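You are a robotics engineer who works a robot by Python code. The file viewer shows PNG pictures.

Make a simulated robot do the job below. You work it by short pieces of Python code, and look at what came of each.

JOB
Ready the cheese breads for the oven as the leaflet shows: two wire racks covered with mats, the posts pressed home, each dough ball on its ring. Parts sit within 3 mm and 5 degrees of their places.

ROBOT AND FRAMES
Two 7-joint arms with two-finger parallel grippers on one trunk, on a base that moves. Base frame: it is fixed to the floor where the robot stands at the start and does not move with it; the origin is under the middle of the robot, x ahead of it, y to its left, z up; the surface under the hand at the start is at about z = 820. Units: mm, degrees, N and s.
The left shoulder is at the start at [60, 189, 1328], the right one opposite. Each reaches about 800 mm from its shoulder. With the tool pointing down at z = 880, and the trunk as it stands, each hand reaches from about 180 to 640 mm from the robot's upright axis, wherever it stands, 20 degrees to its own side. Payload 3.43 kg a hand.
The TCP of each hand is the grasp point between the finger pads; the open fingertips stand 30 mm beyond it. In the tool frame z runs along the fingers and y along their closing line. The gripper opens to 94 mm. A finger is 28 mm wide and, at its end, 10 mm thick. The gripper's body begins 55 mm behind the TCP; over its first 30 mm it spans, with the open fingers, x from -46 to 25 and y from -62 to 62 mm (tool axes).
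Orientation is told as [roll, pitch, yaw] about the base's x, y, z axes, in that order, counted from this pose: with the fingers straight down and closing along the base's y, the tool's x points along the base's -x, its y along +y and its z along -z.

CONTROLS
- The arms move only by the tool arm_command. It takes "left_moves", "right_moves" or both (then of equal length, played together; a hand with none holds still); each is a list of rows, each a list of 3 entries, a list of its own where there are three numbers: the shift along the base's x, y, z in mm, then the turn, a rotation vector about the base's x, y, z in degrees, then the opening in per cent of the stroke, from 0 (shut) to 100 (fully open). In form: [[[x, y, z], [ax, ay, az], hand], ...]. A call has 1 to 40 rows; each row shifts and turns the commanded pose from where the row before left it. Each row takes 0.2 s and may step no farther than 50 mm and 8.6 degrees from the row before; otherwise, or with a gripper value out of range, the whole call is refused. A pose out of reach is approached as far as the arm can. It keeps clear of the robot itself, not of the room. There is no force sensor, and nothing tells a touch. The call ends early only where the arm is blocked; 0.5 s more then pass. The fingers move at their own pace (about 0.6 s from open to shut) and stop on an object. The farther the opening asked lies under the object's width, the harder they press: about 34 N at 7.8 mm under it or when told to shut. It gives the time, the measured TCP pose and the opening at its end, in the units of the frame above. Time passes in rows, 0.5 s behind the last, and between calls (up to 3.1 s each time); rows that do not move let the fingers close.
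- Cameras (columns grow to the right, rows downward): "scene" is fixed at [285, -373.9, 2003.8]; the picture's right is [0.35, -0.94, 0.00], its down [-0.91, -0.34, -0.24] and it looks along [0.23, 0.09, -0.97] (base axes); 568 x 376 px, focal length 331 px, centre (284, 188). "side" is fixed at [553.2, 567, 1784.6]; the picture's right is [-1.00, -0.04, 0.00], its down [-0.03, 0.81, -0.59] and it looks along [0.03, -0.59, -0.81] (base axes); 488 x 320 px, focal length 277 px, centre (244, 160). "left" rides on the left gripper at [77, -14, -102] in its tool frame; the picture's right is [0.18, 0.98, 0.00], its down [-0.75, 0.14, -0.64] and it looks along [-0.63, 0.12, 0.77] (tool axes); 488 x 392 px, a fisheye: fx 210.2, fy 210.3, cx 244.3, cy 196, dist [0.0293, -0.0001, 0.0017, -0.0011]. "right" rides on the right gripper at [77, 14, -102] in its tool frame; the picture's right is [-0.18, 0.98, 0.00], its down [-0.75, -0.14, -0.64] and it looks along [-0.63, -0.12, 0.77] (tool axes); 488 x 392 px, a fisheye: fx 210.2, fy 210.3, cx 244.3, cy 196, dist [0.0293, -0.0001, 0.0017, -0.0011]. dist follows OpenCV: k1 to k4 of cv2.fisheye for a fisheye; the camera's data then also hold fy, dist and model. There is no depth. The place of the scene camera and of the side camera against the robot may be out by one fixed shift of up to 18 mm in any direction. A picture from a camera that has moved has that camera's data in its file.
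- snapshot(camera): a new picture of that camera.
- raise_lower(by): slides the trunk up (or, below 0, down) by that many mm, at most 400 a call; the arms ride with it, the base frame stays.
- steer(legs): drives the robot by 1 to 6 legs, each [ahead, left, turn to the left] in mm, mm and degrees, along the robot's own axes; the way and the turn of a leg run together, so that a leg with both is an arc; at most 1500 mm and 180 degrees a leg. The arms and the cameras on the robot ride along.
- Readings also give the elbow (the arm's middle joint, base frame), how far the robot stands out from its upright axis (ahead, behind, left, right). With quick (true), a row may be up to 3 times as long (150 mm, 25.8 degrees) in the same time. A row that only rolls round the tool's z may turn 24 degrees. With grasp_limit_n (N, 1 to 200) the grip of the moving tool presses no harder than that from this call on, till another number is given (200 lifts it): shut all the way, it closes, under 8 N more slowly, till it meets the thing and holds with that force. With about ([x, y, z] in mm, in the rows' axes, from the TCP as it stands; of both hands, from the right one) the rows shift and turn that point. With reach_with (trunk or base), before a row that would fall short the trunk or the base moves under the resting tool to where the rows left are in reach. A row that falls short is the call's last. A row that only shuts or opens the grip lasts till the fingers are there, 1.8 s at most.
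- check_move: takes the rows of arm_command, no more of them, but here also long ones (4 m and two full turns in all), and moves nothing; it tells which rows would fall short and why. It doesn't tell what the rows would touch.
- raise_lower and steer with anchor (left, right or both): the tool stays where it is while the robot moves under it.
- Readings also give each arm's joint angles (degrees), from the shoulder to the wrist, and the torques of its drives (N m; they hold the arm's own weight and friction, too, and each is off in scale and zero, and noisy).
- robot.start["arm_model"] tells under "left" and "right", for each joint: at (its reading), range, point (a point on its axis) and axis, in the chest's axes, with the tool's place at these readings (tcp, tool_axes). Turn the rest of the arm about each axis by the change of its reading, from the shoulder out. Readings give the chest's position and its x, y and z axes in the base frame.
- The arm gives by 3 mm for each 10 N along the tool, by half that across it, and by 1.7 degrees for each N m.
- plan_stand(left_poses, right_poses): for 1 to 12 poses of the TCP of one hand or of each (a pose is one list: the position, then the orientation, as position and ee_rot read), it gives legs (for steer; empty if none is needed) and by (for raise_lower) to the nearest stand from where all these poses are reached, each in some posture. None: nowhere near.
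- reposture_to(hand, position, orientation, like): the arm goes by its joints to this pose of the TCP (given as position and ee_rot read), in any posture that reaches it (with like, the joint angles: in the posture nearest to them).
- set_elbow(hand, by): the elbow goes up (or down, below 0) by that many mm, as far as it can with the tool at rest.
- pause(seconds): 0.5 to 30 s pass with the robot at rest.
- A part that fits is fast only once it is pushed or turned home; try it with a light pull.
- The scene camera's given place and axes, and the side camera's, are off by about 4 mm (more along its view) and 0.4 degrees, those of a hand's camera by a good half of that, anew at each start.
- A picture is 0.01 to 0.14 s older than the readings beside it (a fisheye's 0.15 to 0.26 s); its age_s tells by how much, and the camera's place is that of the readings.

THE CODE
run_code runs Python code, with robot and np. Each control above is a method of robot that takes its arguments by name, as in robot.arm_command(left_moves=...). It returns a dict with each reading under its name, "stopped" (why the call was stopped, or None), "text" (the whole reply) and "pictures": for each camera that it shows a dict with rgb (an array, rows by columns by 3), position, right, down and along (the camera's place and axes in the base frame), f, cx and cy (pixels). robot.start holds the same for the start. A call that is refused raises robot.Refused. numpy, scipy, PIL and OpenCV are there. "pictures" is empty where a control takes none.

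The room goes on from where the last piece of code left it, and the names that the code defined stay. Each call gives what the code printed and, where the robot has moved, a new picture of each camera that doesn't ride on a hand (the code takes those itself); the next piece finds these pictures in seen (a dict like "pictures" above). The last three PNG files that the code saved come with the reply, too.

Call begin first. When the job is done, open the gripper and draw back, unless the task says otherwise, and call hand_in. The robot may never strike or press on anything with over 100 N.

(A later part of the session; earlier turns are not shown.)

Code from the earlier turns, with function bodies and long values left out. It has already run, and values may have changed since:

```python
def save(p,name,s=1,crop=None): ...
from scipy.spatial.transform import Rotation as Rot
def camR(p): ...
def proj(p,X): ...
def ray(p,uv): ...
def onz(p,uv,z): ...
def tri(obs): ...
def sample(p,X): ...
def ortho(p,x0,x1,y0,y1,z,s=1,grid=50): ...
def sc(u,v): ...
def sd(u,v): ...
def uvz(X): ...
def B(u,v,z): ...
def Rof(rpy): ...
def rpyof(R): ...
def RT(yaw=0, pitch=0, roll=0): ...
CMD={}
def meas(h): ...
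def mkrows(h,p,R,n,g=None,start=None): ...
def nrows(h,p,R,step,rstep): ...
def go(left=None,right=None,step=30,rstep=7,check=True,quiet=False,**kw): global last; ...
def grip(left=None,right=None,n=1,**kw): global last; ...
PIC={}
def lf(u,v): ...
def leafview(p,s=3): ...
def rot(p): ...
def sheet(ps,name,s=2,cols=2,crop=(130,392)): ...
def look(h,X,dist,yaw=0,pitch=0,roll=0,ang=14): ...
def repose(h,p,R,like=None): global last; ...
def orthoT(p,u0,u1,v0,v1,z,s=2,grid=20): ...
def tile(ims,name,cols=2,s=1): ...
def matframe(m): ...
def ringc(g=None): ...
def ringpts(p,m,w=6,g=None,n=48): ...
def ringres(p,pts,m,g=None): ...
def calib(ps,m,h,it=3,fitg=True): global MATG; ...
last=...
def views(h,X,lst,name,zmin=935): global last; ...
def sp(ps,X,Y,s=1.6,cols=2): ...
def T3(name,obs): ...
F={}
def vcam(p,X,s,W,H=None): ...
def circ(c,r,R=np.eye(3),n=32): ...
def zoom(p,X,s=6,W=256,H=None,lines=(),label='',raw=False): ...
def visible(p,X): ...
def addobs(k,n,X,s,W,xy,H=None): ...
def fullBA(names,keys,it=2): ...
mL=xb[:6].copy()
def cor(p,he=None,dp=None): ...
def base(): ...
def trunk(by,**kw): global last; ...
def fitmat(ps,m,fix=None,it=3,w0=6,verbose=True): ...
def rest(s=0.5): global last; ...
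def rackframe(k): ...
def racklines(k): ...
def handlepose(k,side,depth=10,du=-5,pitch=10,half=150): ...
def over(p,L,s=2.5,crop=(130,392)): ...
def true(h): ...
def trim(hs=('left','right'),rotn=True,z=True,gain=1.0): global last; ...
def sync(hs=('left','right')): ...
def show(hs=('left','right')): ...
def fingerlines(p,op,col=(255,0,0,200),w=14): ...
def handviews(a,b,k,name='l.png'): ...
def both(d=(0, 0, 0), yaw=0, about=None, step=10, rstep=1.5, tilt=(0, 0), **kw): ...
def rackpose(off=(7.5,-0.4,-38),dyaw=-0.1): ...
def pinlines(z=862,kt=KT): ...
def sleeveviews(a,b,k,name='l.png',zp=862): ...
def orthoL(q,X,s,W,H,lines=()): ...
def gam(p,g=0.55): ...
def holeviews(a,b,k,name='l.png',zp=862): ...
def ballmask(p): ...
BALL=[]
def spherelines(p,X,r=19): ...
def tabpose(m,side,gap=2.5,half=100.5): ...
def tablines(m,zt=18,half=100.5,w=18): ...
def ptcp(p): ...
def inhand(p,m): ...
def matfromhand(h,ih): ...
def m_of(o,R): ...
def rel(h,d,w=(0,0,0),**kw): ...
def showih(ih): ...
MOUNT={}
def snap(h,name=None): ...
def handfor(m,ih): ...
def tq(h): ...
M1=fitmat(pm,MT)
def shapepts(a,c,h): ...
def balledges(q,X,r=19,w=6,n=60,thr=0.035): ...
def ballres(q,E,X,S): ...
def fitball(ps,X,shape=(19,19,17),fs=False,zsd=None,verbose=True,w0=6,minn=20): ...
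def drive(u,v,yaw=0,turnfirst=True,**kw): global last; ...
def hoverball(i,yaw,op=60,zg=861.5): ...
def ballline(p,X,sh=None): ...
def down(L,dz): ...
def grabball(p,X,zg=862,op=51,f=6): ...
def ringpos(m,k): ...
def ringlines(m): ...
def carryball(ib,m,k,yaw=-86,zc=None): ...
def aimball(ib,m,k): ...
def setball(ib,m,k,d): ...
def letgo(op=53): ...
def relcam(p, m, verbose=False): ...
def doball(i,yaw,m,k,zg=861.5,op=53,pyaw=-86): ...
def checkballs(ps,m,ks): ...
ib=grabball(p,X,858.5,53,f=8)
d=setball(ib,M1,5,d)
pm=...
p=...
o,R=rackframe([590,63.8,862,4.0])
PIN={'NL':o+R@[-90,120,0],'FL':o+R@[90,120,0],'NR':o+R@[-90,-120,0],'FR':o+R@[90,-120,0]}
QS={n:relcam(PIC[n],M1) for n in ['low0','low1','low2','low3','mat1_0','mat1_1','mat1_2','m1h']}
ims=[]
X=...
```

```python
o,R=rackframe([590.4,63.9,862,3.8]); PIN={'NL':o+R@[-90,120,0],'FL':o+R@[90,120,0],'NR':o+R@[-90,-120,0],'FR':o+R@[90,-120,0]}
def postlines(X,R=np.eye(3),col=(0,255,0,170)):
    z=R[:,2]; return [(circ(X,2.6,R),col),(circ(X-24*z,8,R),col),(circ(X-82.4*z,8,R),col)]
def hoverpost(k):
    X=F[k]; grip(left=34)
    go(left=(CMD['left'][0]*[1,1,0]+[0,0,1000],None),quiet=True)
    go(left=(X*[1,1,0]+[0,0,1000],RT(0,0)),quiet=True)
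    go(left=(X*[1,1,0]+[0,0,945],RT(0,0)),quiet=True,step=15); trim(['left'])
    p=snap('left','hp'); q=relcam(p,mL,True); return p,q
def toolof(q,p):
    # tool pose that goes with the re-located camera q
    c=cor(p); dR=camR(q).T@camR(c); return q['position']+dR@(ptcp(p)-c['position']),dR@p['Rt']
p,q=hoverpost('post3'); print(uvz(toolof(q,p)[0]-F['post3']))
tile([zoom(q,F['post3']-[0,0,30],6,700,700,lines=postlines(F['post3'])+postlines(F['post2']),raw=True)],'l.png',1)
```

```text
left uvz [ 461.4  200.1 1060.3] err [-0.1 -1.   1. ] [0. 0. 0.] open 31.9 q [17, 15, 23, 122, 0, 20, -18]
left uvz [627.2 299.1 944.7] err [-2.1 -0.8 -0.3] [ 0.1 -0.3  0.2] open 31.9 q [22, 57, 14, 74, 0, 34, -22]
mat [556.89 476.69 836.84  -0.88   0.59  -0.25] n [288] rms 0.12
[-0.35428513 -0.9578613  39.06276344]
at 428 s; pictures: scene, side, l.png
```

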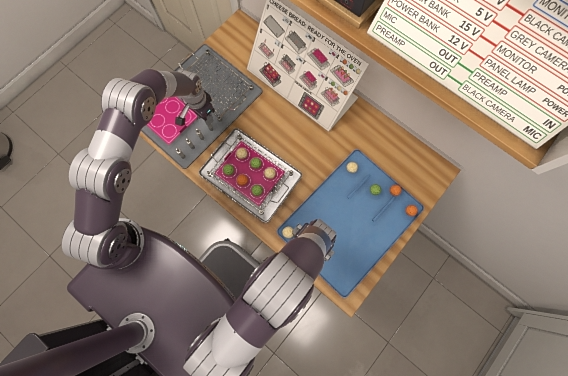

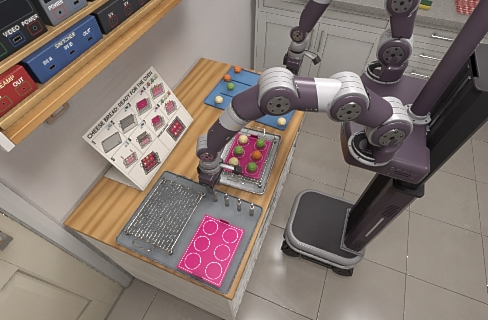

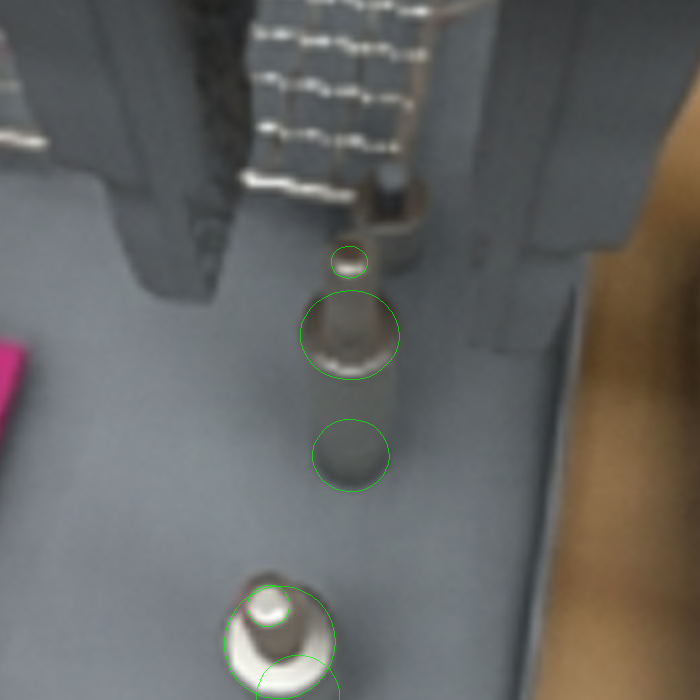

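```python
print(p['age_s']); rest(1.0); show(['left'])
p=snap('left','hp'); q=relcam(p,mL,True); t,Rt=toolof(q,p); print(uvz(t-F['post3']),uvz(Rot.from_matrix(Rt@RT(0,0).T).as_rotvec(degrees=True)))
rel('left',[0,0,-10]); rest(1.0)
p=snap('left','hp'); q=relcam(p,mL,True); t,Rt=toolof(q,p); print(uvz(t-F['post3']),uvz(Rot.from_matrix(Rt@RT(0,0).T).as_rotvec(degrees=True)))
fitmat([p],M1)
```

```text
0.233
left uvz [627.3 299.1 944.6] err [-2.  -0.7 -0.4] [ 0.1 -0.3  0.2] open 31.9 q [22, 57, 14, 74, 0, 34, -22]
mat [559.54 476.21 836.29  -1.35   0.29   0.08] n [288] rms 0.11
[-2.09911389 -0.49863037 39.05532342] [-0.00311295 -0.30004254  0.29765678]
left uvz [627.5 299.3 935.6] err [-1.7 -0.5  0.6] [ 0.1 -0.3  0.2] open 31.9 q [22, 59, 14, 73, 0, 34, -22]
mat [559.15 475.15 835.26  -1.38   0.27   0.14] n [288] rms 0.11
[-2.01059591 -0.3591496  29.02472848] [-0.00642749 -0.30710559  0.29474523]
mat [589.85  66.08 846.7    3.89  -0.13  -0.23] n [102] rms 0.13
at 431 s; pictures: scene, side
```

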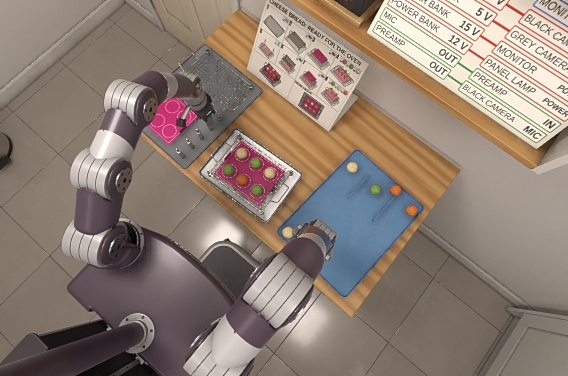

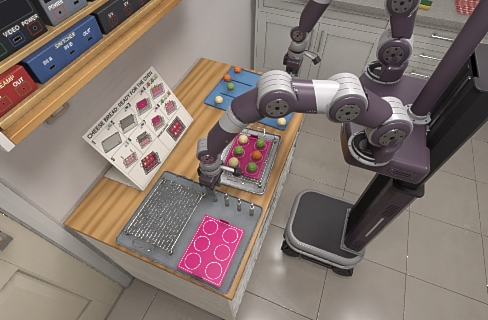

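```python
def servo(h,m,Xt,Rg,tol=0.5,n=3,zonly=False):
    for i in range(n+1):
        rest(); p=snap(h,'sv'); q=relcam(p,m); t,Rt=toolof(q,p); d=Xt-t
        w=Rot.from_matrix(Rg@Rt.T).as_rotvec(degrees=True)
        print(' servo',uvz(d).round(1),uvz(w).round(2))
        if (np.hypot(*d[:2])<tol and abs(d[2])<1.2) or i==n: return p,q,t,Rt
        assert np.linalg.norm(d)<10
        rel(h,d*0.9,w*0.8 if np.linalg.norm(w)>0.35 else (0,0,0),quiet=True)
def grabpost(k,t):
    X=F[k]; tg=X-[0,0,19]; d=tg-t
    rel('left',d*[1,1,0]+[0,0,-4],step=5,quiet=True); rel('left',[0,0,d[2]+4],step=10,quiet=True)
    p,q,t,Rt=servo('left',mL,tg,RT(0,0),tol=0.7,n=2)
    ims=[zoom(q,X-[0,0,35],6,500,700,lines=postlines(X),raw=True)]
    grip(left=0,grasp_limit_n=10); grip(left=0,grasp_limit_n=200); rest(); show(['left'])
    p=snap('left','pg'); q=relcam(p,mL); t,Rt=toolof(q,p); ip=(Rt.T@(X-t),Rt.T); print('post in hand',ip[0].round(1))
    ims.append(zoom(q,X-[0,0,35],6,500,700,lines=postlines(X),raw=True))
    rel('left',[0,0,25],step=6,quiet=True); rest(); show(['left'])
    p=snap('left','pg2'); X2=ptcp(p)+p['Rt']@ip[0]
    ims.append(zoom(p,X2-[0,0,35],6,500,700,lines=postlines(X2,p['Rt']@ip[1])))
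    tile(ims,'g.png',3); return ip
ip=grabpost('post3',t)
```

```text
servo [0.9 1.2 1.7] [-0.04  0.31 -0.29]
 servo [-0.4  0.4  0.9] [ 0.34 -0.18  0.18]
left uvz [629.7 299.3 887.7] err [-2.3 -2.  -0.8] [-0.1 -0.   0. ] open 15.3 q [22, 67, 14, 66, 0, 33, -23]
left uvz [629.7 298.9 887.7] err [-2.4 -2.4 -0.8] [ 0.2 -0.4  0. ] open 15.0 q [22, 67, 14, 67, 0, 32, -23]
left uvz [629.7 298.9 887.7] err [-2.4 -2.4 -0.8] [ 0.2 -0.4  0. ] open 15.0 q [22, 67, 14, 67, 0, 32, -23]
post in hand [  0.3   0.3 -19.7]
left uvz [630.8 298.  913.4] err [-1.2 -3.3 -0.1] [ 0.2 -0.4  0. ] open 15.0 q [22, 62, 14, 70, 0, 33, -22]
at 439 s; pictures: scene, side, g.png
```

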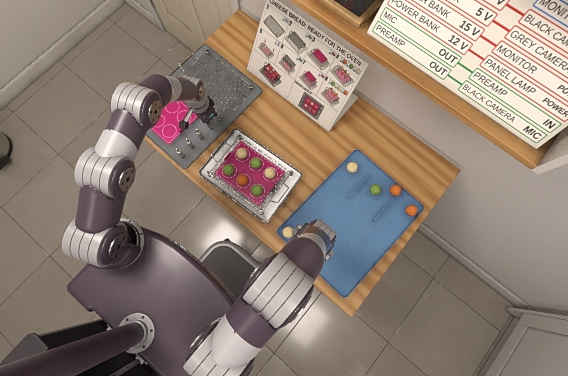

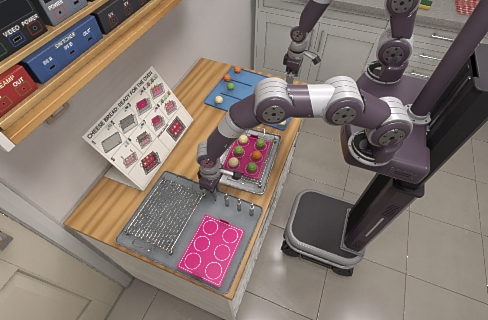

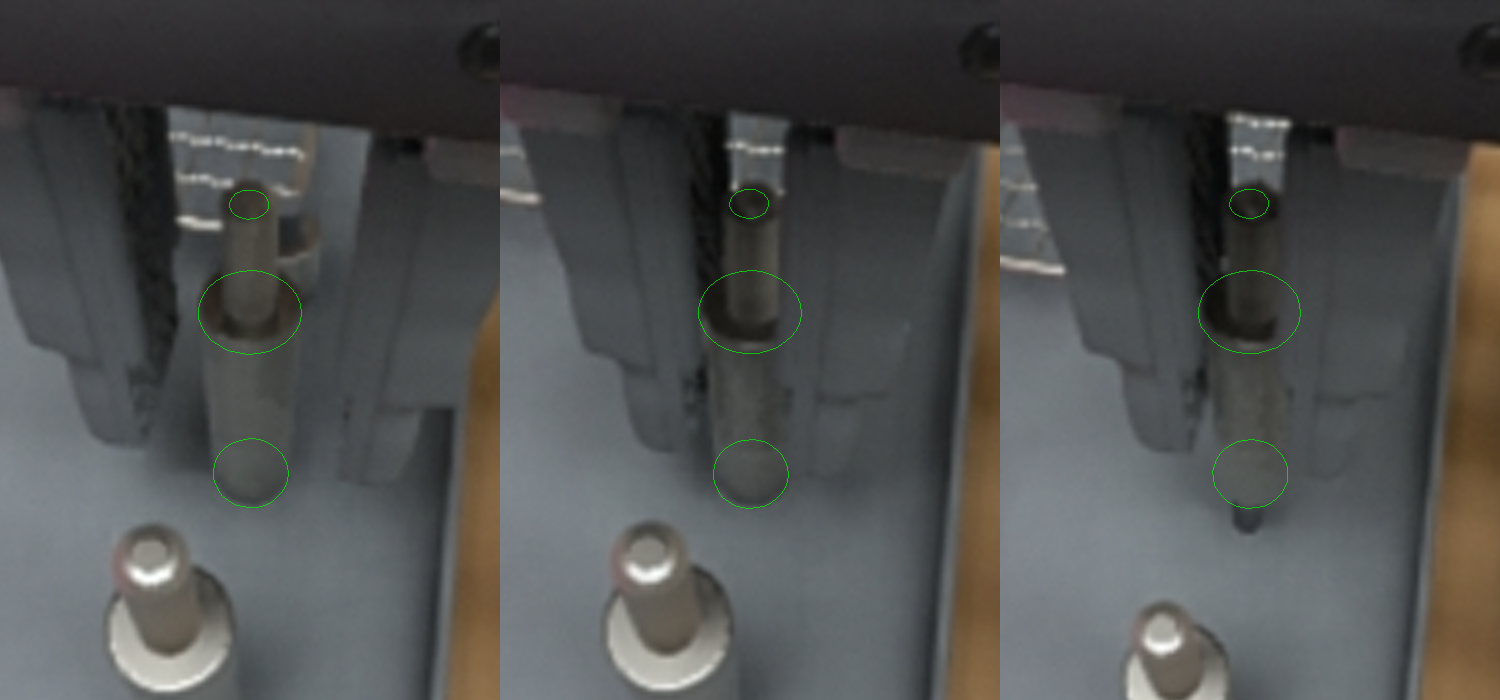

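```python
def postpose(ip,Xb,yaw=4):
    # tool pose that puts the post's foot at Xb, upright
    Rp=Rot.from_euler('z',yaw,degrees=True).as_matrix(); Rt=Rp@ip[1].T
    return Xb+[0,0,82.4]-Rt@ip[0],Rt
def carrypost(ip,k,yaw=4,gap=6):
    t,Rt=postpose(ip,PIN[k]+[0,0,gap],yaw)
    go(left=(CMD['left'][0]*[1,1,0]+[0,0,1003],None),quiet=True,step=20)
    go(left=(t*[1,1,0]+[0,0,1003],Rt),quiet=True)
    go(left=(t+[0,0,16],Rt),quiet=True,step=15)
    p,q,t1,R1=servo('left',M1,t+[0,0,16],Rt,tol=0.8,n=2)
    ims=[zoom(q,PIN[k]+[0,0,10],7,600,800,lines=postlines(t1+R1@ip[0],R1@ip[1])+[(circ(PIN[k],2.6),(255,0,0,200)),(circ(PIN[k]-[0,0,18],8),(255,0,0,200))],raw=True)]
    rel('left',[0,0,-16],step=6,quiet=True)
    p,q,t1,R1=servo('left',M1,t,Rt,tol=0.45,n=4); show(['left'])
    ims.append(zoom(q,PIN[k]+[0,0,10],7,600,800,lines=postlines(t1+R1@ip[0],R1@ip[1])+[(circ(PIN[k],2.6),(255,0,0,200)),(circ(PIN[k]-[0,0,18],8),(255,0,0,200))],raw=True))
    tile(ims,'l.png',2); save(over(p,ringlines(M1),3),'l2.png')
carrypost(ip,'FR')
```

```text
servo [3.3 3.  0.4] [0.2  0.16 0.15]
 servo [-0.1 -0.8  0.6] [ 0.16  0.11 -0.36]
 servo [-0.7  0.4 -0.1] [0.15 0.04 0.16]
 servo [-0.9 -0.7 -0.1] [0.12 0.   0.14]
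 servo [0.2 0.6 0.1] [0.12 0.03 0.14]
 servo [-0.2  0.4 -0.6] [0.11 0.   0.15]
 servo [0.1 0.4 0.1] [0.11 0.01 0.14]
left uvz [688.8 -49.9 931.1] err [-1.7 -2.   0. ] [ 0.  -0.2  0.2] open 15.0 q [-19, 70, 9, 55, 0, 46, 22]
at 452 s; pictures: scene, side, l.png, l2.png
```

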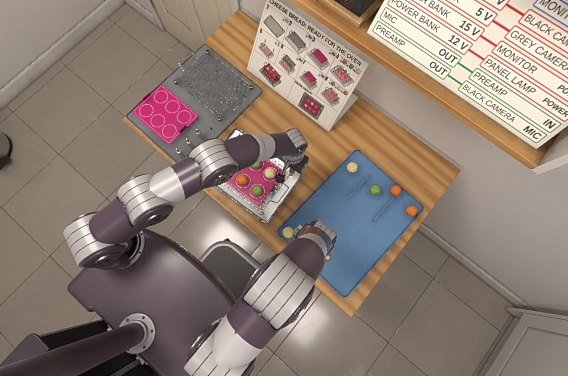

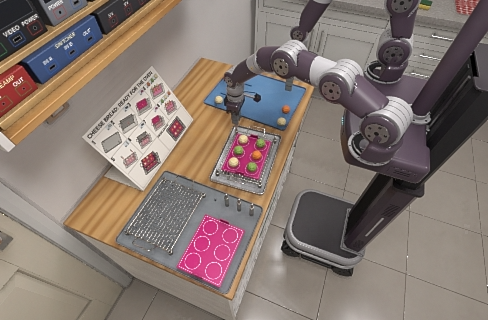

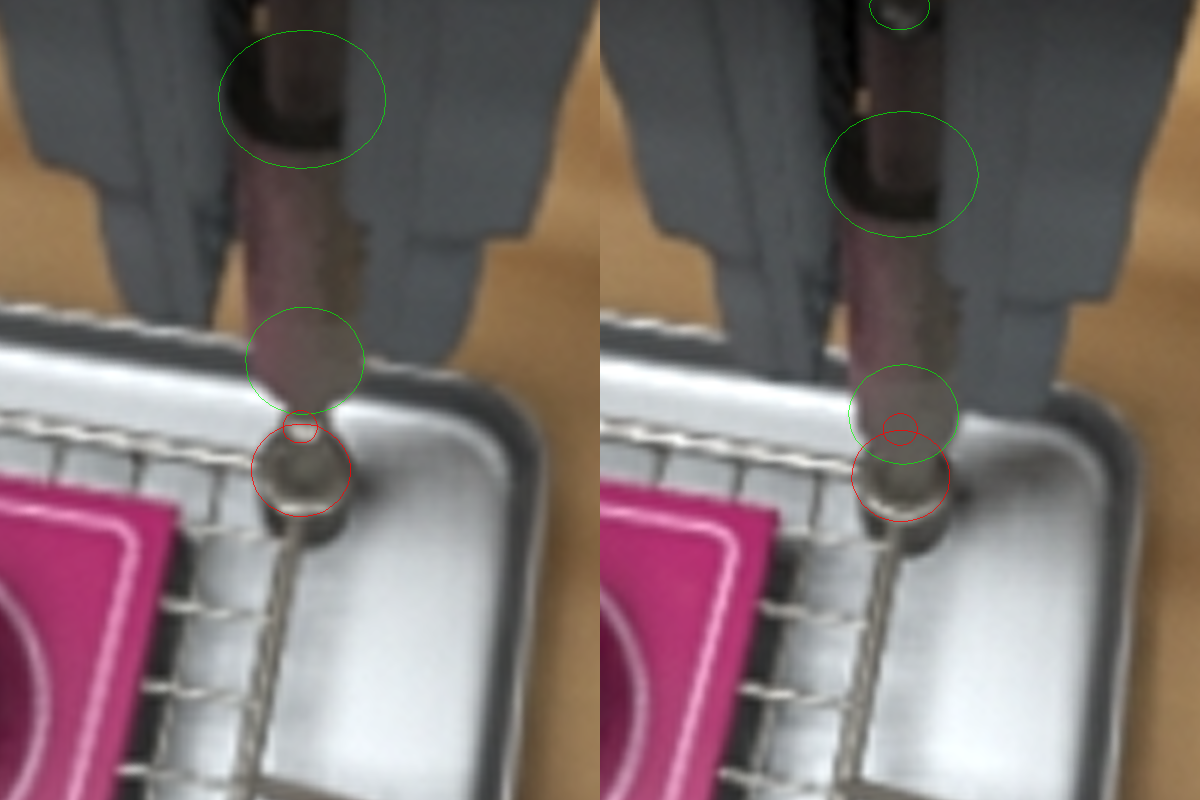

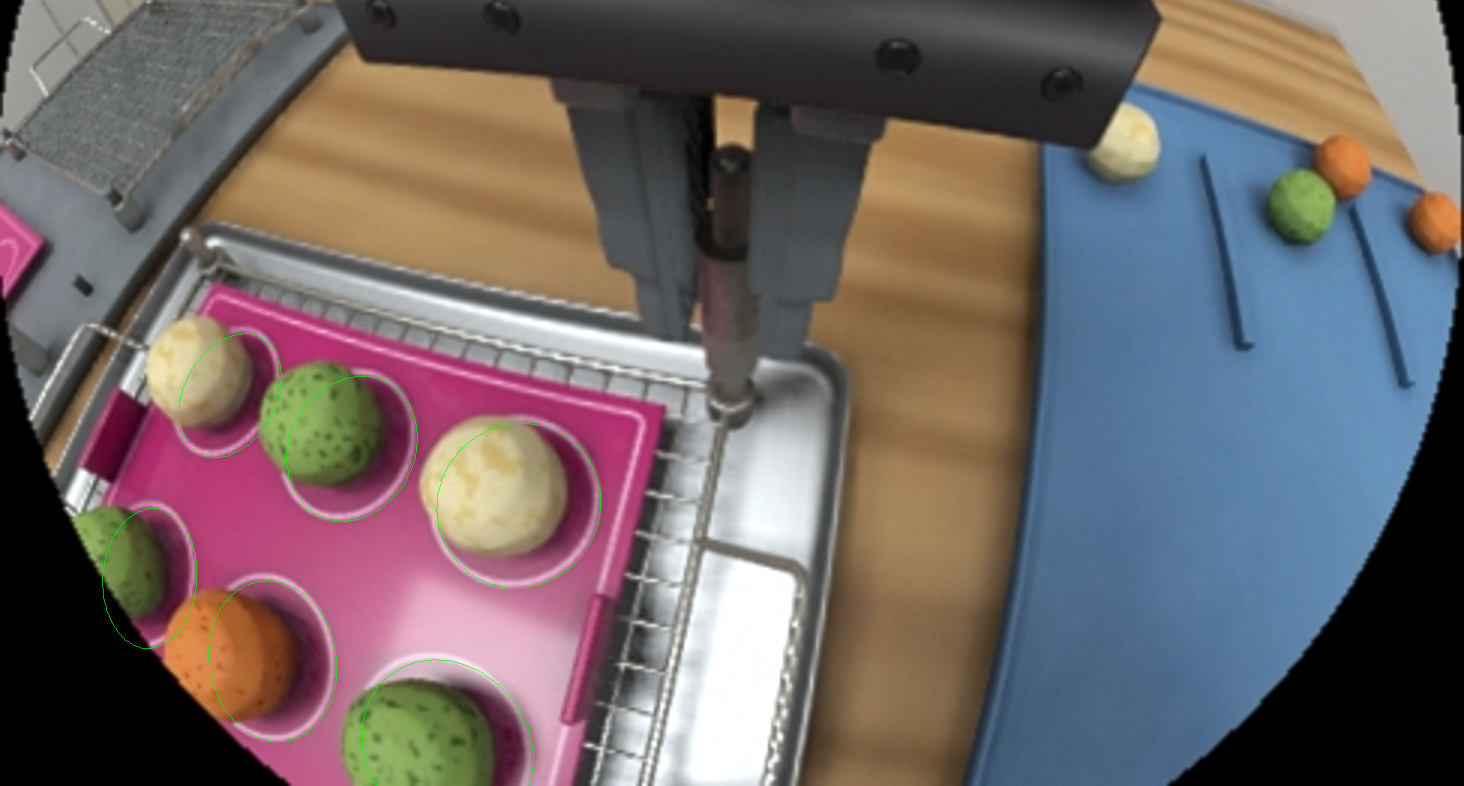

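```python
def lever(h):
    c=np.array(last['chest position']); ax=np.array(last['chest axes']); b=base(); a=np.radians(b[2])
    S=B(b[0]+58*np.cos(a)-(189 if h=='left' else -189)*np.sin(a),b[1]+58*np.sin(a)+(189 if h=='left' else -189)*np.cos(a),0)
    return np.linalg.norm((true(h)[0]-S)[:2])/1000
def foot(ip,k):
    p=snap('left','ft'); q=relcam(p,M1); t,Rt=toolof(q,p); Xb=t+Rt@ip[0]-82.4*(Rt@ip[1])[:,2]
    return uvz(Xb-PIN[k]),q,t,Rt
def pushpost(ip,k,steps,t0,fmax=12):
    for s in steps:
        rel('left',[0,0,-s],step=1.5,quiet=True); rest()
        f=(tq('left')[1]-t0[1])/lever('left'); e,q,t,Rt=foot(ip,k)
        print('down',s,'foot',e.round(1),'force',round(f,1),'open',last['left_opening'])
        if f>fmax: break
    save(zoom(q,PIN[k]+[0,0,0],7,900,800,lines=postlines(t+Rt@ip[0],Rt@ip[1])+[(circ(PIN[k]-[0,0,18],8),(255,0,0,200))],raw=True),'l.png')
    return e,f
t0=tq('left'); pushpost(ip,'FR',[5,3,3,3,3,2,2,2,2,2],t0)
```

```text
down 5 foot [-0.3 -0.2  0.9] force -0.0 open 15.0
down 3 foot [-0.1 -0.2 -2. ] force 2.2 open 15.0
down 3 foot [-0.1 -0.3 -5. ] force 1.2 open 15.0
down 3 foot [-0.  -0.3 -9. ] force 0.3 open 15.0
down 3 foot [ -0.1  -0.1 -10.7] force 1.7 open 15.0
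down 2 foot [  0.3   0.1 -13.1] force 0.2 open 15.0
down 2 foot [  0.8  -0.1 -15.3] force -0.4 open 15.0
down 2 foot [  0.   -0.1 -17.5] force 0.2 open 15.0
down 2 foot [  0.4  -0.1 -18. ] force 4.2 open 15.0
down 2 foot [  0.4  -0.1 -18.1] force 5.0 open 15.0
at 465 s; pictures: scene, side, l.png
```

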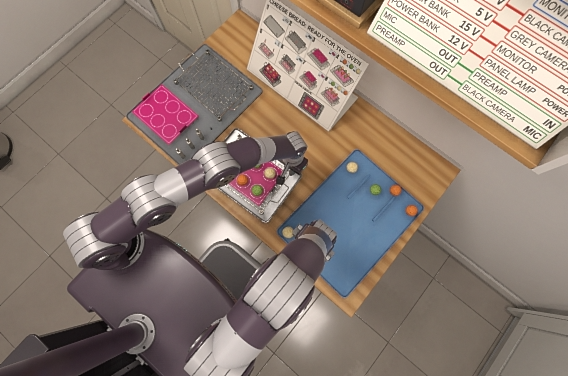

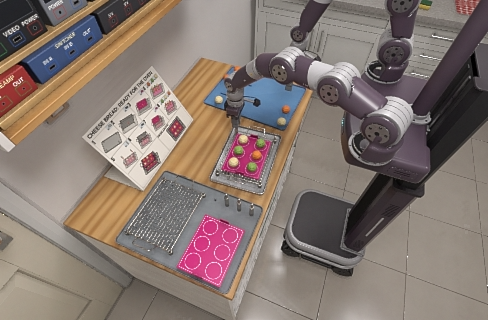

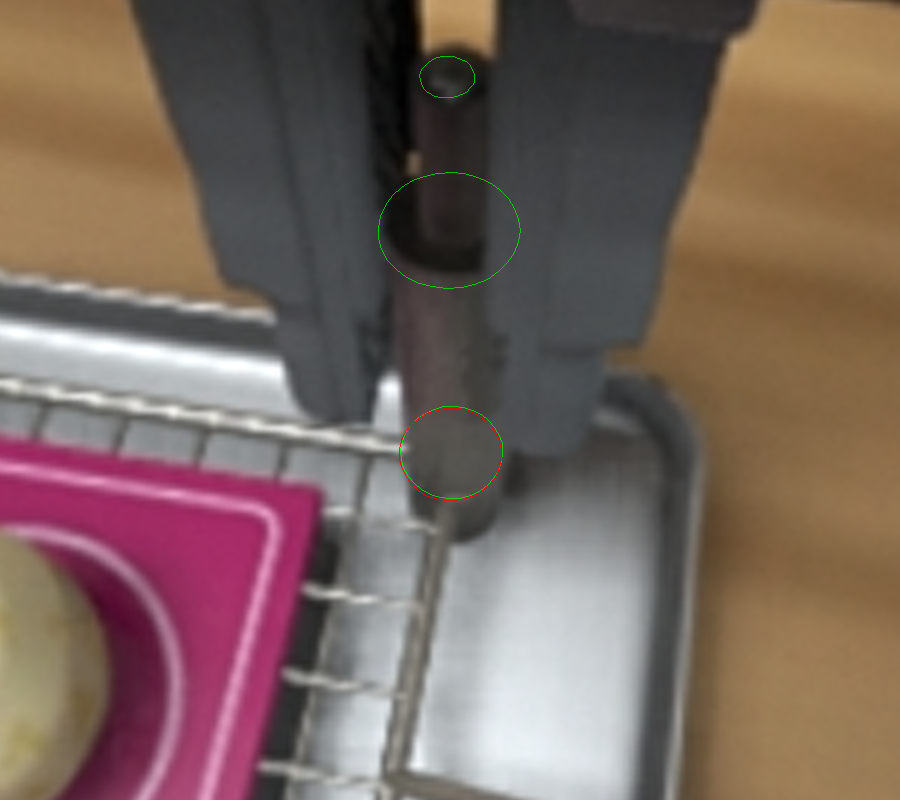

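```python
pushpost(ip,'FR',[1.5]*6,t0,fmax=25); show(['left']); print(tq('left'),t0)
```

```text
down 1.5 foot [  0.4  -0.1 -18.1] force 8.9 open 15.0
down 1.5 foot [  0.5  -0.1 -18.1] force 11.0 open 15.0
down 1.5 foot [  0.5  -0.1 -18.2] force 13.1 open 15.0
down 1.5 foot [  0.6  -0.1 -18.2] force 15.6 open 15.0
down 1.5 foot [  0.7  -0.2 -18.1] force 19.6 open 15.0
down 1.5 foot [  0.7  -0.2 -18.1] force 20.7 open 15.0
left uvz [690.3 -49.9 905.2] err [-0.3 -1.9 10.1] [-0.1 -0.3  0.3] open 15.0 q [-18, 75, 8, 51, 0, 45, 22]
[-1.64 -5.78 -2.    0.1   0.2  -0.85 -0.09] [ -1.34 -16.89  -9.84  -3.58   0.02  -0.05  -0.06]
at 470 s; pictures: scene, side, l.png
```

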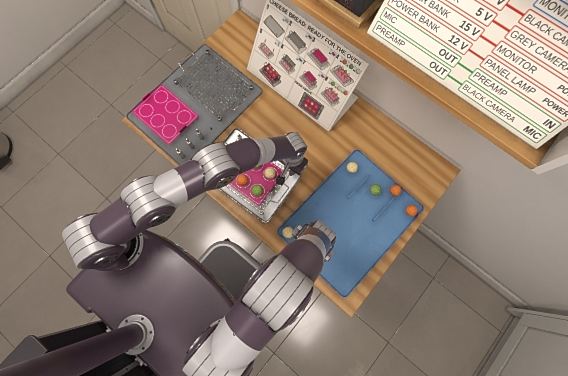

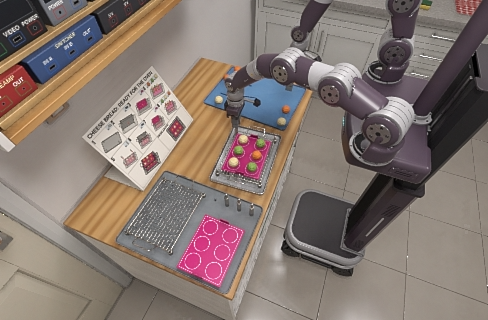

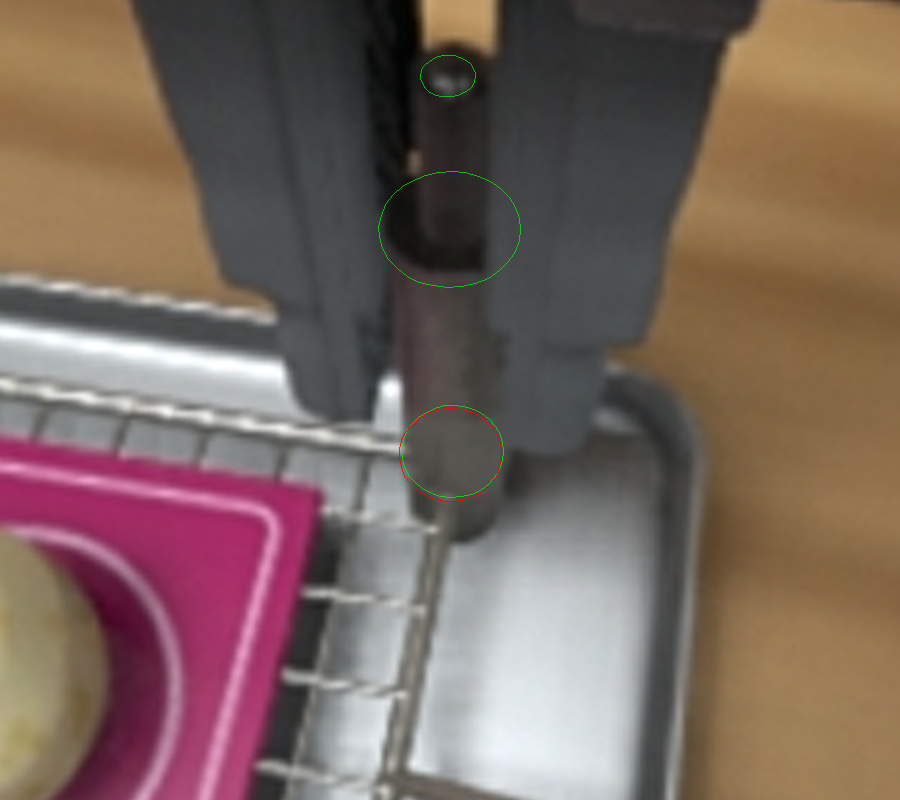

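```python
def pull(ip,k,steps,t0):
    for s in steps:
        rel('left',[0,0,s],step=3,quiet=True); rest()
        f=(tq('left')[1]-t0[1])/lever('left'); e,q,t,Rt=foot(ip,k)
        print('up',s,'foot',e.round(1),'force',round(f,1),'tcp z',true('left')[0][2].round(1),'cmd',CMD['left'][0][2].round(1))
        if e[2]>-16.5 or f<-6: break
    return e,f
pull(ip,'FR',[9,2,1.5,1.5,1.5],t0)
```

```text
up 9 foot [  0.8  -0.1 -18.3] force 4.4 tcp z 905.2 cmd 904.1
up 2 foot [  0.8  -0.1 -18.3] force 0.8 tcp z 905.2 cmd 906.1
up 1.5 foot [  0.8  -0.1 -18.3] force -0.9 tcp z 905.2 cmd 907.6
up 1.5 foot [  0.8  -0.1 -18.2] force -3.7 tcp z 905.2 cmd 909.1
up 1.5 foot [  0.8  -0.6 -14.5] force -0.7 tcp z 911.5 cmd 910.6
at 475 s; pictures: scene, side
```

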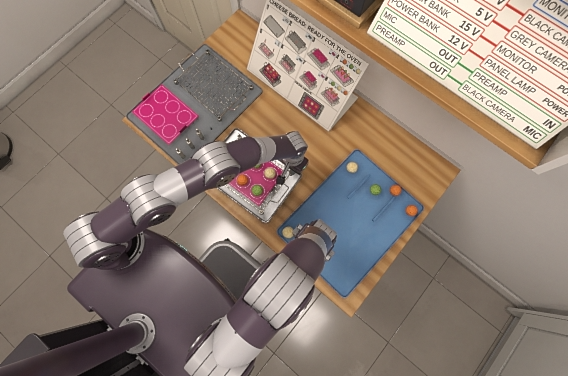

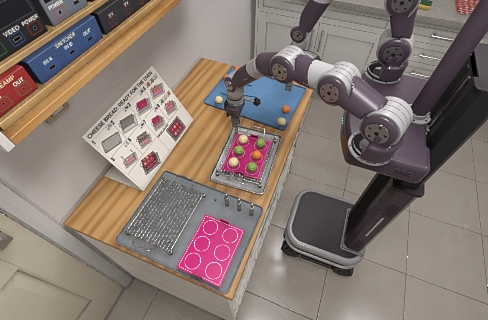

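```python
pushpost(ip,'FR',[2,1.5,1.5,1.5,2,2,2,2,2],t0,fmax=18); show(['left'])
```

```text
down 2 foot [  0.3  -0.1 -16.3] force 0.9 open 15.0
down 1.5 foot [  0.6   0.3 -18.4] force 0.1 open 15.0
down 1.5 foot [  0.9   0.3 -18.4] force 3.3 open 15.0
down 1.5 foot [  0.9   0.3 -18.5] force 6.4 open 15.0
down 2 foot [  0.9   0.3 -18.5] force 8.7 open 15.0
down 2 foot [  0.9   0.3 -18.5] force 12.3 open 15.0
down 2 foot [  0.9   0.3 -18.5] force 15.2 open 15.0
down 2 foot [  0.9   0.3 -18.5] force 18.0 open 15.0
left uvz [689.6 -48.4 906.6] err [-0.9 -0.5 10.5] [ 0.1 -0.3  0.3] open 15.0 q [-18, 75, 8, 51, 0, 45, 22]
at 483 s; pictures: scene, side, l.png
```

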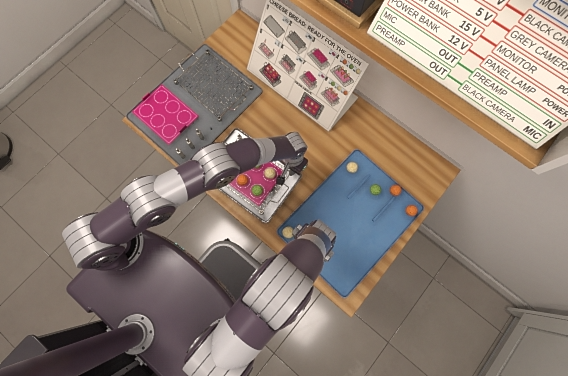

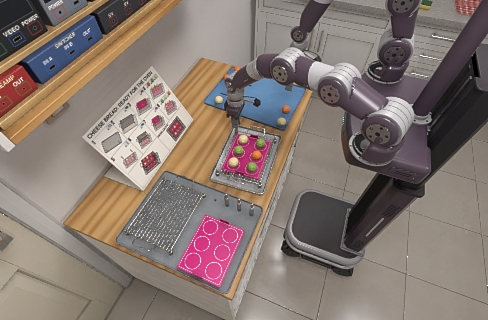

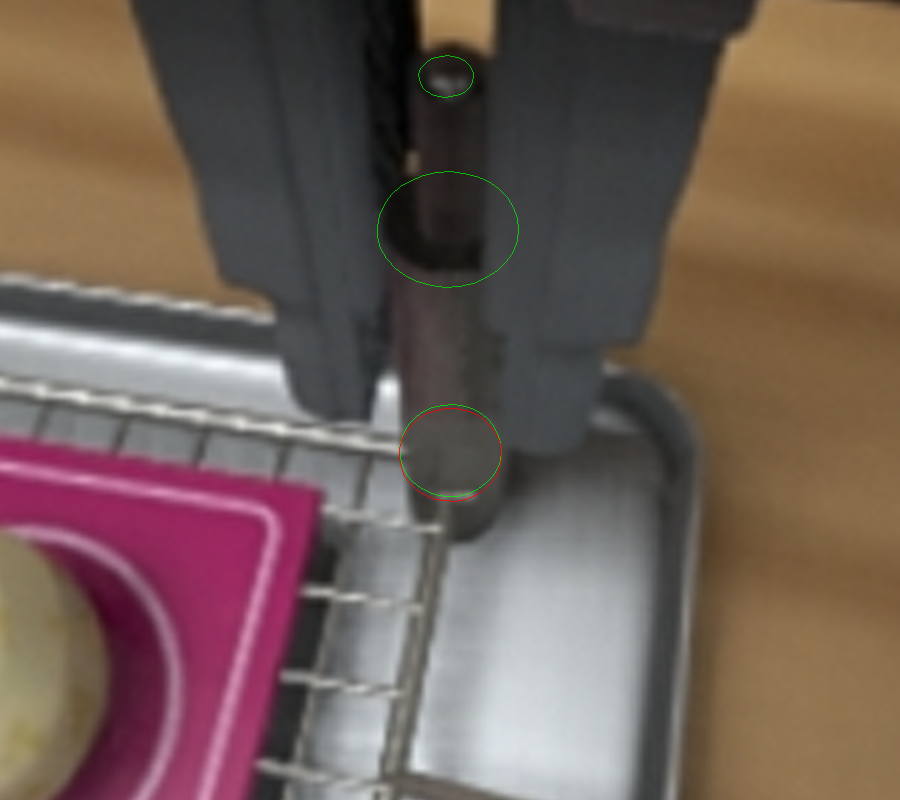

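```python
def testpost(ip,k,t0):
    e0,q,t,Rt=foot(ip,k); f=(tq('left')[1]-t0[1])/lever('left'); up=0
    s=max(f-5,0)/2.0; rel('left',[0,0,s],step=3,quiet=True); up+=s; rest()
    for i in range(10):
        rel('left',[0,0,1.0],quiet=True); up+=1; rest()
        f=(tq('left')[1]-t0[1])/lever('left'); e,q,t,Rt=foot(ip,k); print(' pull: foot',e.round(1),'force',round(f,1))
        if f<-2.3 or e[2]>e0[2]+0.8: break
    ok=e[2]<=e0[2]+0.8; print('holds' if ok else 'LOOSE')
    rel('left',[0,0,-up],step=2,quiet=True); rest(); f=(tq('left')[1]-t0[1])/lever('left'); e,q,t,Rt=foot(ip,k); print(' pressed: foot',e.round(1),'force',round(f,1))
    rel('left',[0,0,up-4],step=3,quiet=True); rest(); print(' eased',round((tq('left')[1]-t0[1])/lever('left'),1))
    return ok
def leavepost():
    grip(left=34); rest(); rel('left',[0,0,70],step=10,quiet=True); rest()
if testpost(ip,'FR',t0):
    leavepost(); p=snap('left','afterFR'); q=relcam(p,M1,True)
    save(zoom(q,PIN['FR']+[0,0,20],7,800,800,lines=postlines(PIN['FR']+[0,0,64.4]),raw=True),'l.png')
```

```text
pull: foot [  0.9   0.2 -18.4] force 7.3
 pull: foot [  0.9   0.2 -18.4] force 5.6
 pull: foot [  0.5   0.3 -18.4] force 4.2
 pull: foot [  0.4   0.  -18.4] force 2.3
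 pull: foot [  0.5   0.2 -17.5] force -0.2
LOOSE
 pressed: foot [  0.6  -0.2 -18.4] force 16.8
 eased 5.6
at 492 s; pictures: scene, side
```

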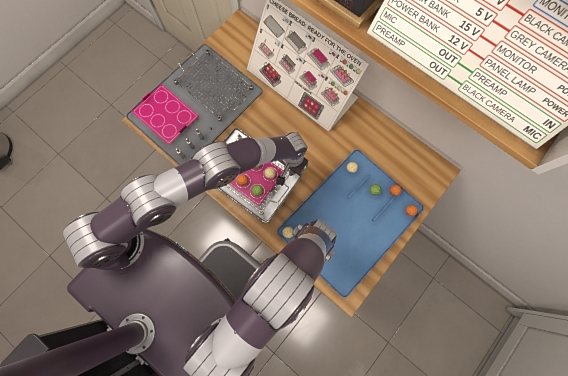

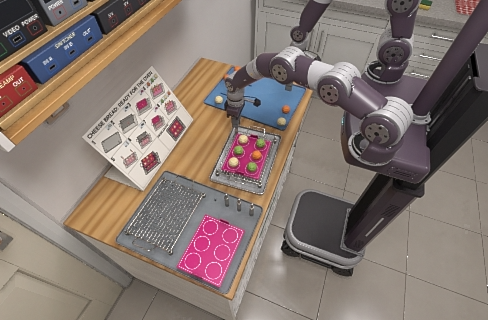

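```python
pushpost(ip,'FR',[4,3,2,2,2,2,2,2,2,2],t0,fmax=34); show(['left'])
```

```text
down 4 foot [  0.6  -0.5 -18.4] force 13.7 open 15.0
down 3 foot [  0.7  -0.4 -18.5] force 17.6 open 15.0
down 2 foot [  0.7  -0.5 -18.5] force 20.3 open 15.0
down 2 foot [  1.2  -0.5 -18.7] force 23.3 open 15.0
down 2 foot [  1.8  -0.4 -20.1] force 25.1 open 15.0
down 2 foot [  1.8  -0.4 -21.7] force 25.0 open 15.0
down 2 foot [  1.9  -0.5 -23. ] force 26.6 open 15.3
down 2 foot [  2.1  -0.5 -24.4] force 26.5 open 15.3
down 2 foot [  2.4  -0.5 -25.9] force 26.8 open 15.3
down 2 foot [  2.6  -0.5 -27.3] force 27.0 open 15.3
left uvz [691.7 -48.8 897.1] err [ 1.2 -0.9 16.5] [-0.1 -0.8  0.3] open 15.3 q [-18, 77, 8, 50, 0, 45, 22]
at 503 s; pictures: scene, side, l.png
```

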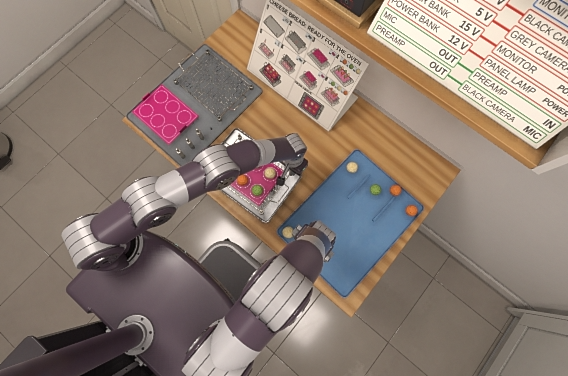

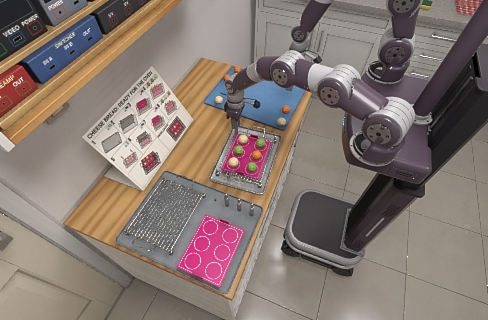

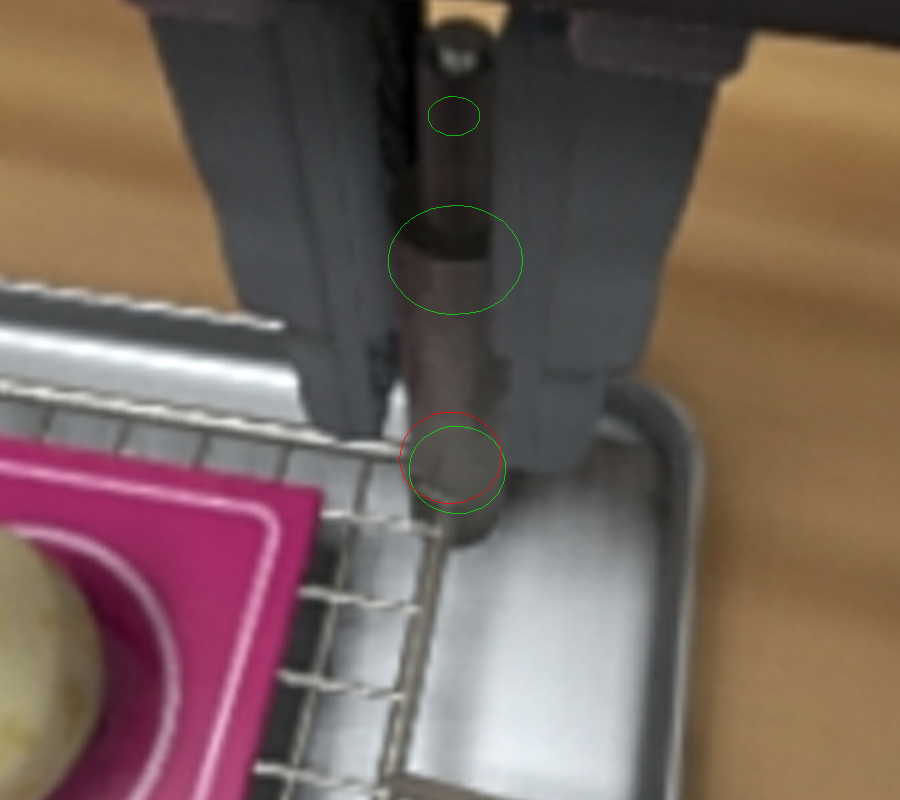

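```python
rel('left',[0,0,12],step=3,quiet=True); rest()
for i in range(9):
    f=(tq('left')[1]-t0[1])/lever('left'); e,q,t,Rt=foot(ip,'FR'); print(' pull: foot',e.round(1),'force',round(f,1),'cmd',CMD['left'][0][2].round(1))
    if f<-2.5 or e[2]>-26: break
    rel('left',[0,0,1.0],quiet=True); rest()
save(zoom(q,PIN['FR']+[0,0,10],7,900,900,lines=postlines(PIN['FR']+[0,0,64.4]),raw=True),'l.png')
```

```text
pull: foot [  2.5  -0.4 -27.4] force 9.8 cmd 892.6
 pull: foot [  2.3  -0.5 -27.3] force 8.0 cmd 893.6
 pull: foot [  2.3  -0.4 -27.3] force 6.9 cmd 894.6
 pull: foot [  2.1  -0.4 -27.2] force 4.8 cmd 895.6
 pull: foot [  2.1  -0.3 -27.2] force 4.1 cmd 896.6
 pull: foot [  1.9  -0.1 -27.2] force 3.3 cmd 897.6
 pull: foot [  1.8  -0.  -27. ] force 1.7 cmd 898.6
 pull: foot [  1.8  -0.  -26. ] force 2.3 cmd 899.6
 pull: foot [  1.8  -0.  -25.1] force 1.1 cmd 900.6
at 512 s; pictures: scene, side, l.png
```

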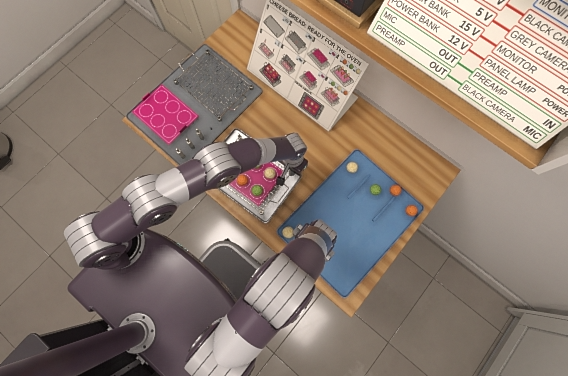

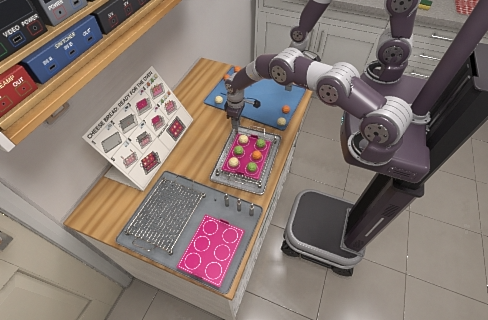

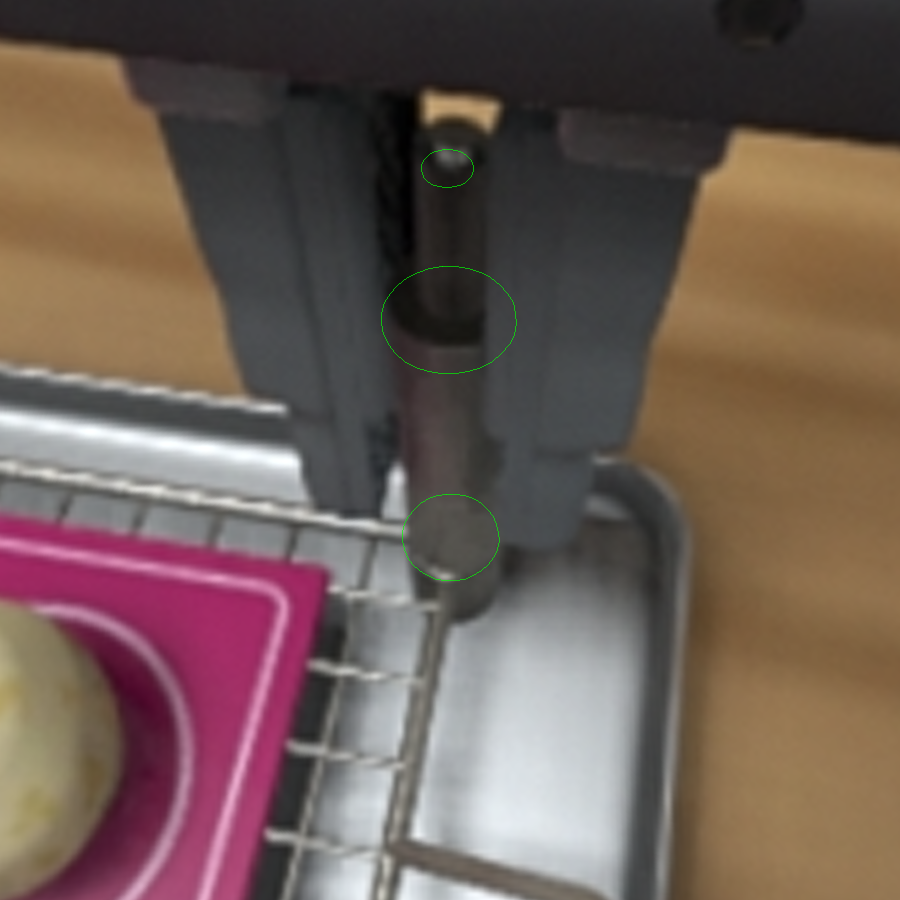

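```python
rel('left',B(-1.2,0,-5),step=2,quiet=True); rest()
e,q,t,Rt=foot(ip,'FR'); print(e.round(1),(tq('left')[1]-t0[1])/lever('left'))
leavepost()
go(left=(B(640,60,1040),None))
def campose(h,C,R): return C-R@MOUNT[h][0],R
Rv=RT(75,58); Cv=PIN['FR']*[1,1,0]+B(-55,-200,903); tv=campose('right',Cv,Rv); print(uvz(tv[0]))
print(robot.check_move(right_moves=mkrows('right',tv[0]+[0,0,80],Rv,20))['text'])
```

```text
[  1.9   0.  -27.3] 5.950964016329236
left uvz [687.7 -47.9 895.9] err [-1.7  0.   0.3] [ 0.3 -0.3  0.4] open 31.8 q [-19, 75, 10, 52, -1, 44, 22]
left uvz [ 637.9   58.8 1040.9] err [-2.1 -1.2  0.9] [ 0.2 -0.3  0.3] open 31.8 q [-8, 40, 18, 82, -1, 40, 11]
[ 679.14229012 -131.19532262  913.66776398]
right hand would fall short: row 20 (row 20: joint 6 at its end (1 is at the shoulder); short by 10.0 mm and 4.0 degrees; another posture of the arm reaches the last pose; with reach_with the robot looks for a place from which the rows are in reach)
at 518 s; pictures: scene, side
```

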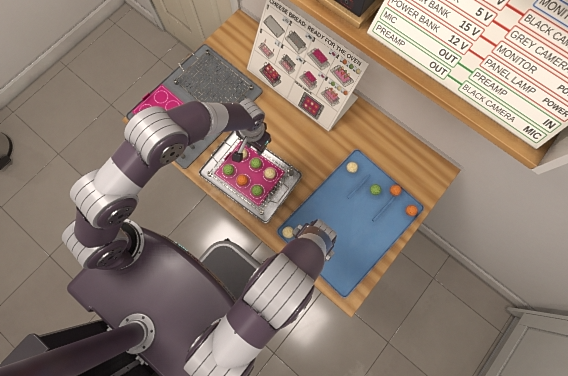

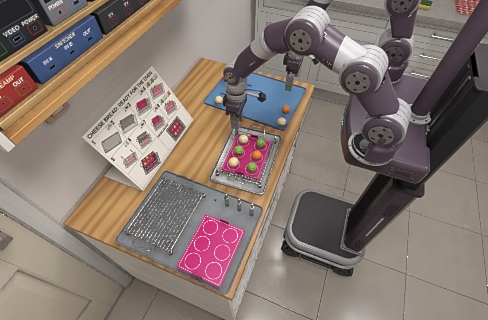

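```python
def sideview(h,X,yaw,pitch=55,dist=205,zc=912):
    a=np.radians(yaw); C=X*[1,1,0]+B(-dist*np.cos(a),-dist*np.sin(a),zc); return campose(h,C,RT(yaw,pitch))
tv=sideview('right',PIN['FR'],28); print(uvz(tv[0]))
grip(right=20)
go(right=(tv[0]+[0,0,80],tv[1])); go(right=tv,step=15); rest()
b=snap('right','side1')
def postlines(X,R=np.eye(3),col=(0,255,0,170)):
    z=R[:,2]; return [(circ(X,2.6,R),col),(circ(X-22*z,8,R),col),(circ(X-82.4*z,8,R),col)]
tile([zoom(b,PIN['FR']+[0,0,10],8,600,1000,lines=L) for L in ([],postlines(PIN['FR']+[0,0,64.4])+[circ(PIN['FR']-[0,0,38],8)])],'l.png',2)
save(over(b,[],3),'l2.png')
```

```text
[625.64812307 -98.62849697 916.03082466]
right uvz [ 514.1 -265.1 1029.1] err [ 0.7 -0.5 -0.2] [ 0.1 -0.1  0. ] open 18.8 q [1, 15, 38, 103, 0, 23, -1]
right uvz [627.1 -96.9 996.7] err [1.5 1.7 0.7] [-0.4 -0.1 -0.3] open 18.8 q [-16, 6, 95, 55, 163, 33, -173]
right uvz [627.8 -94.2 916.3] err [2.1 4.4 0.3] [ 0.5  0.6 -0.1] open 18.8 q [-16, 28, 94, 41, 164, 38, -173]
at 530 s; pictures: scene, side, l.png, l2.png
```

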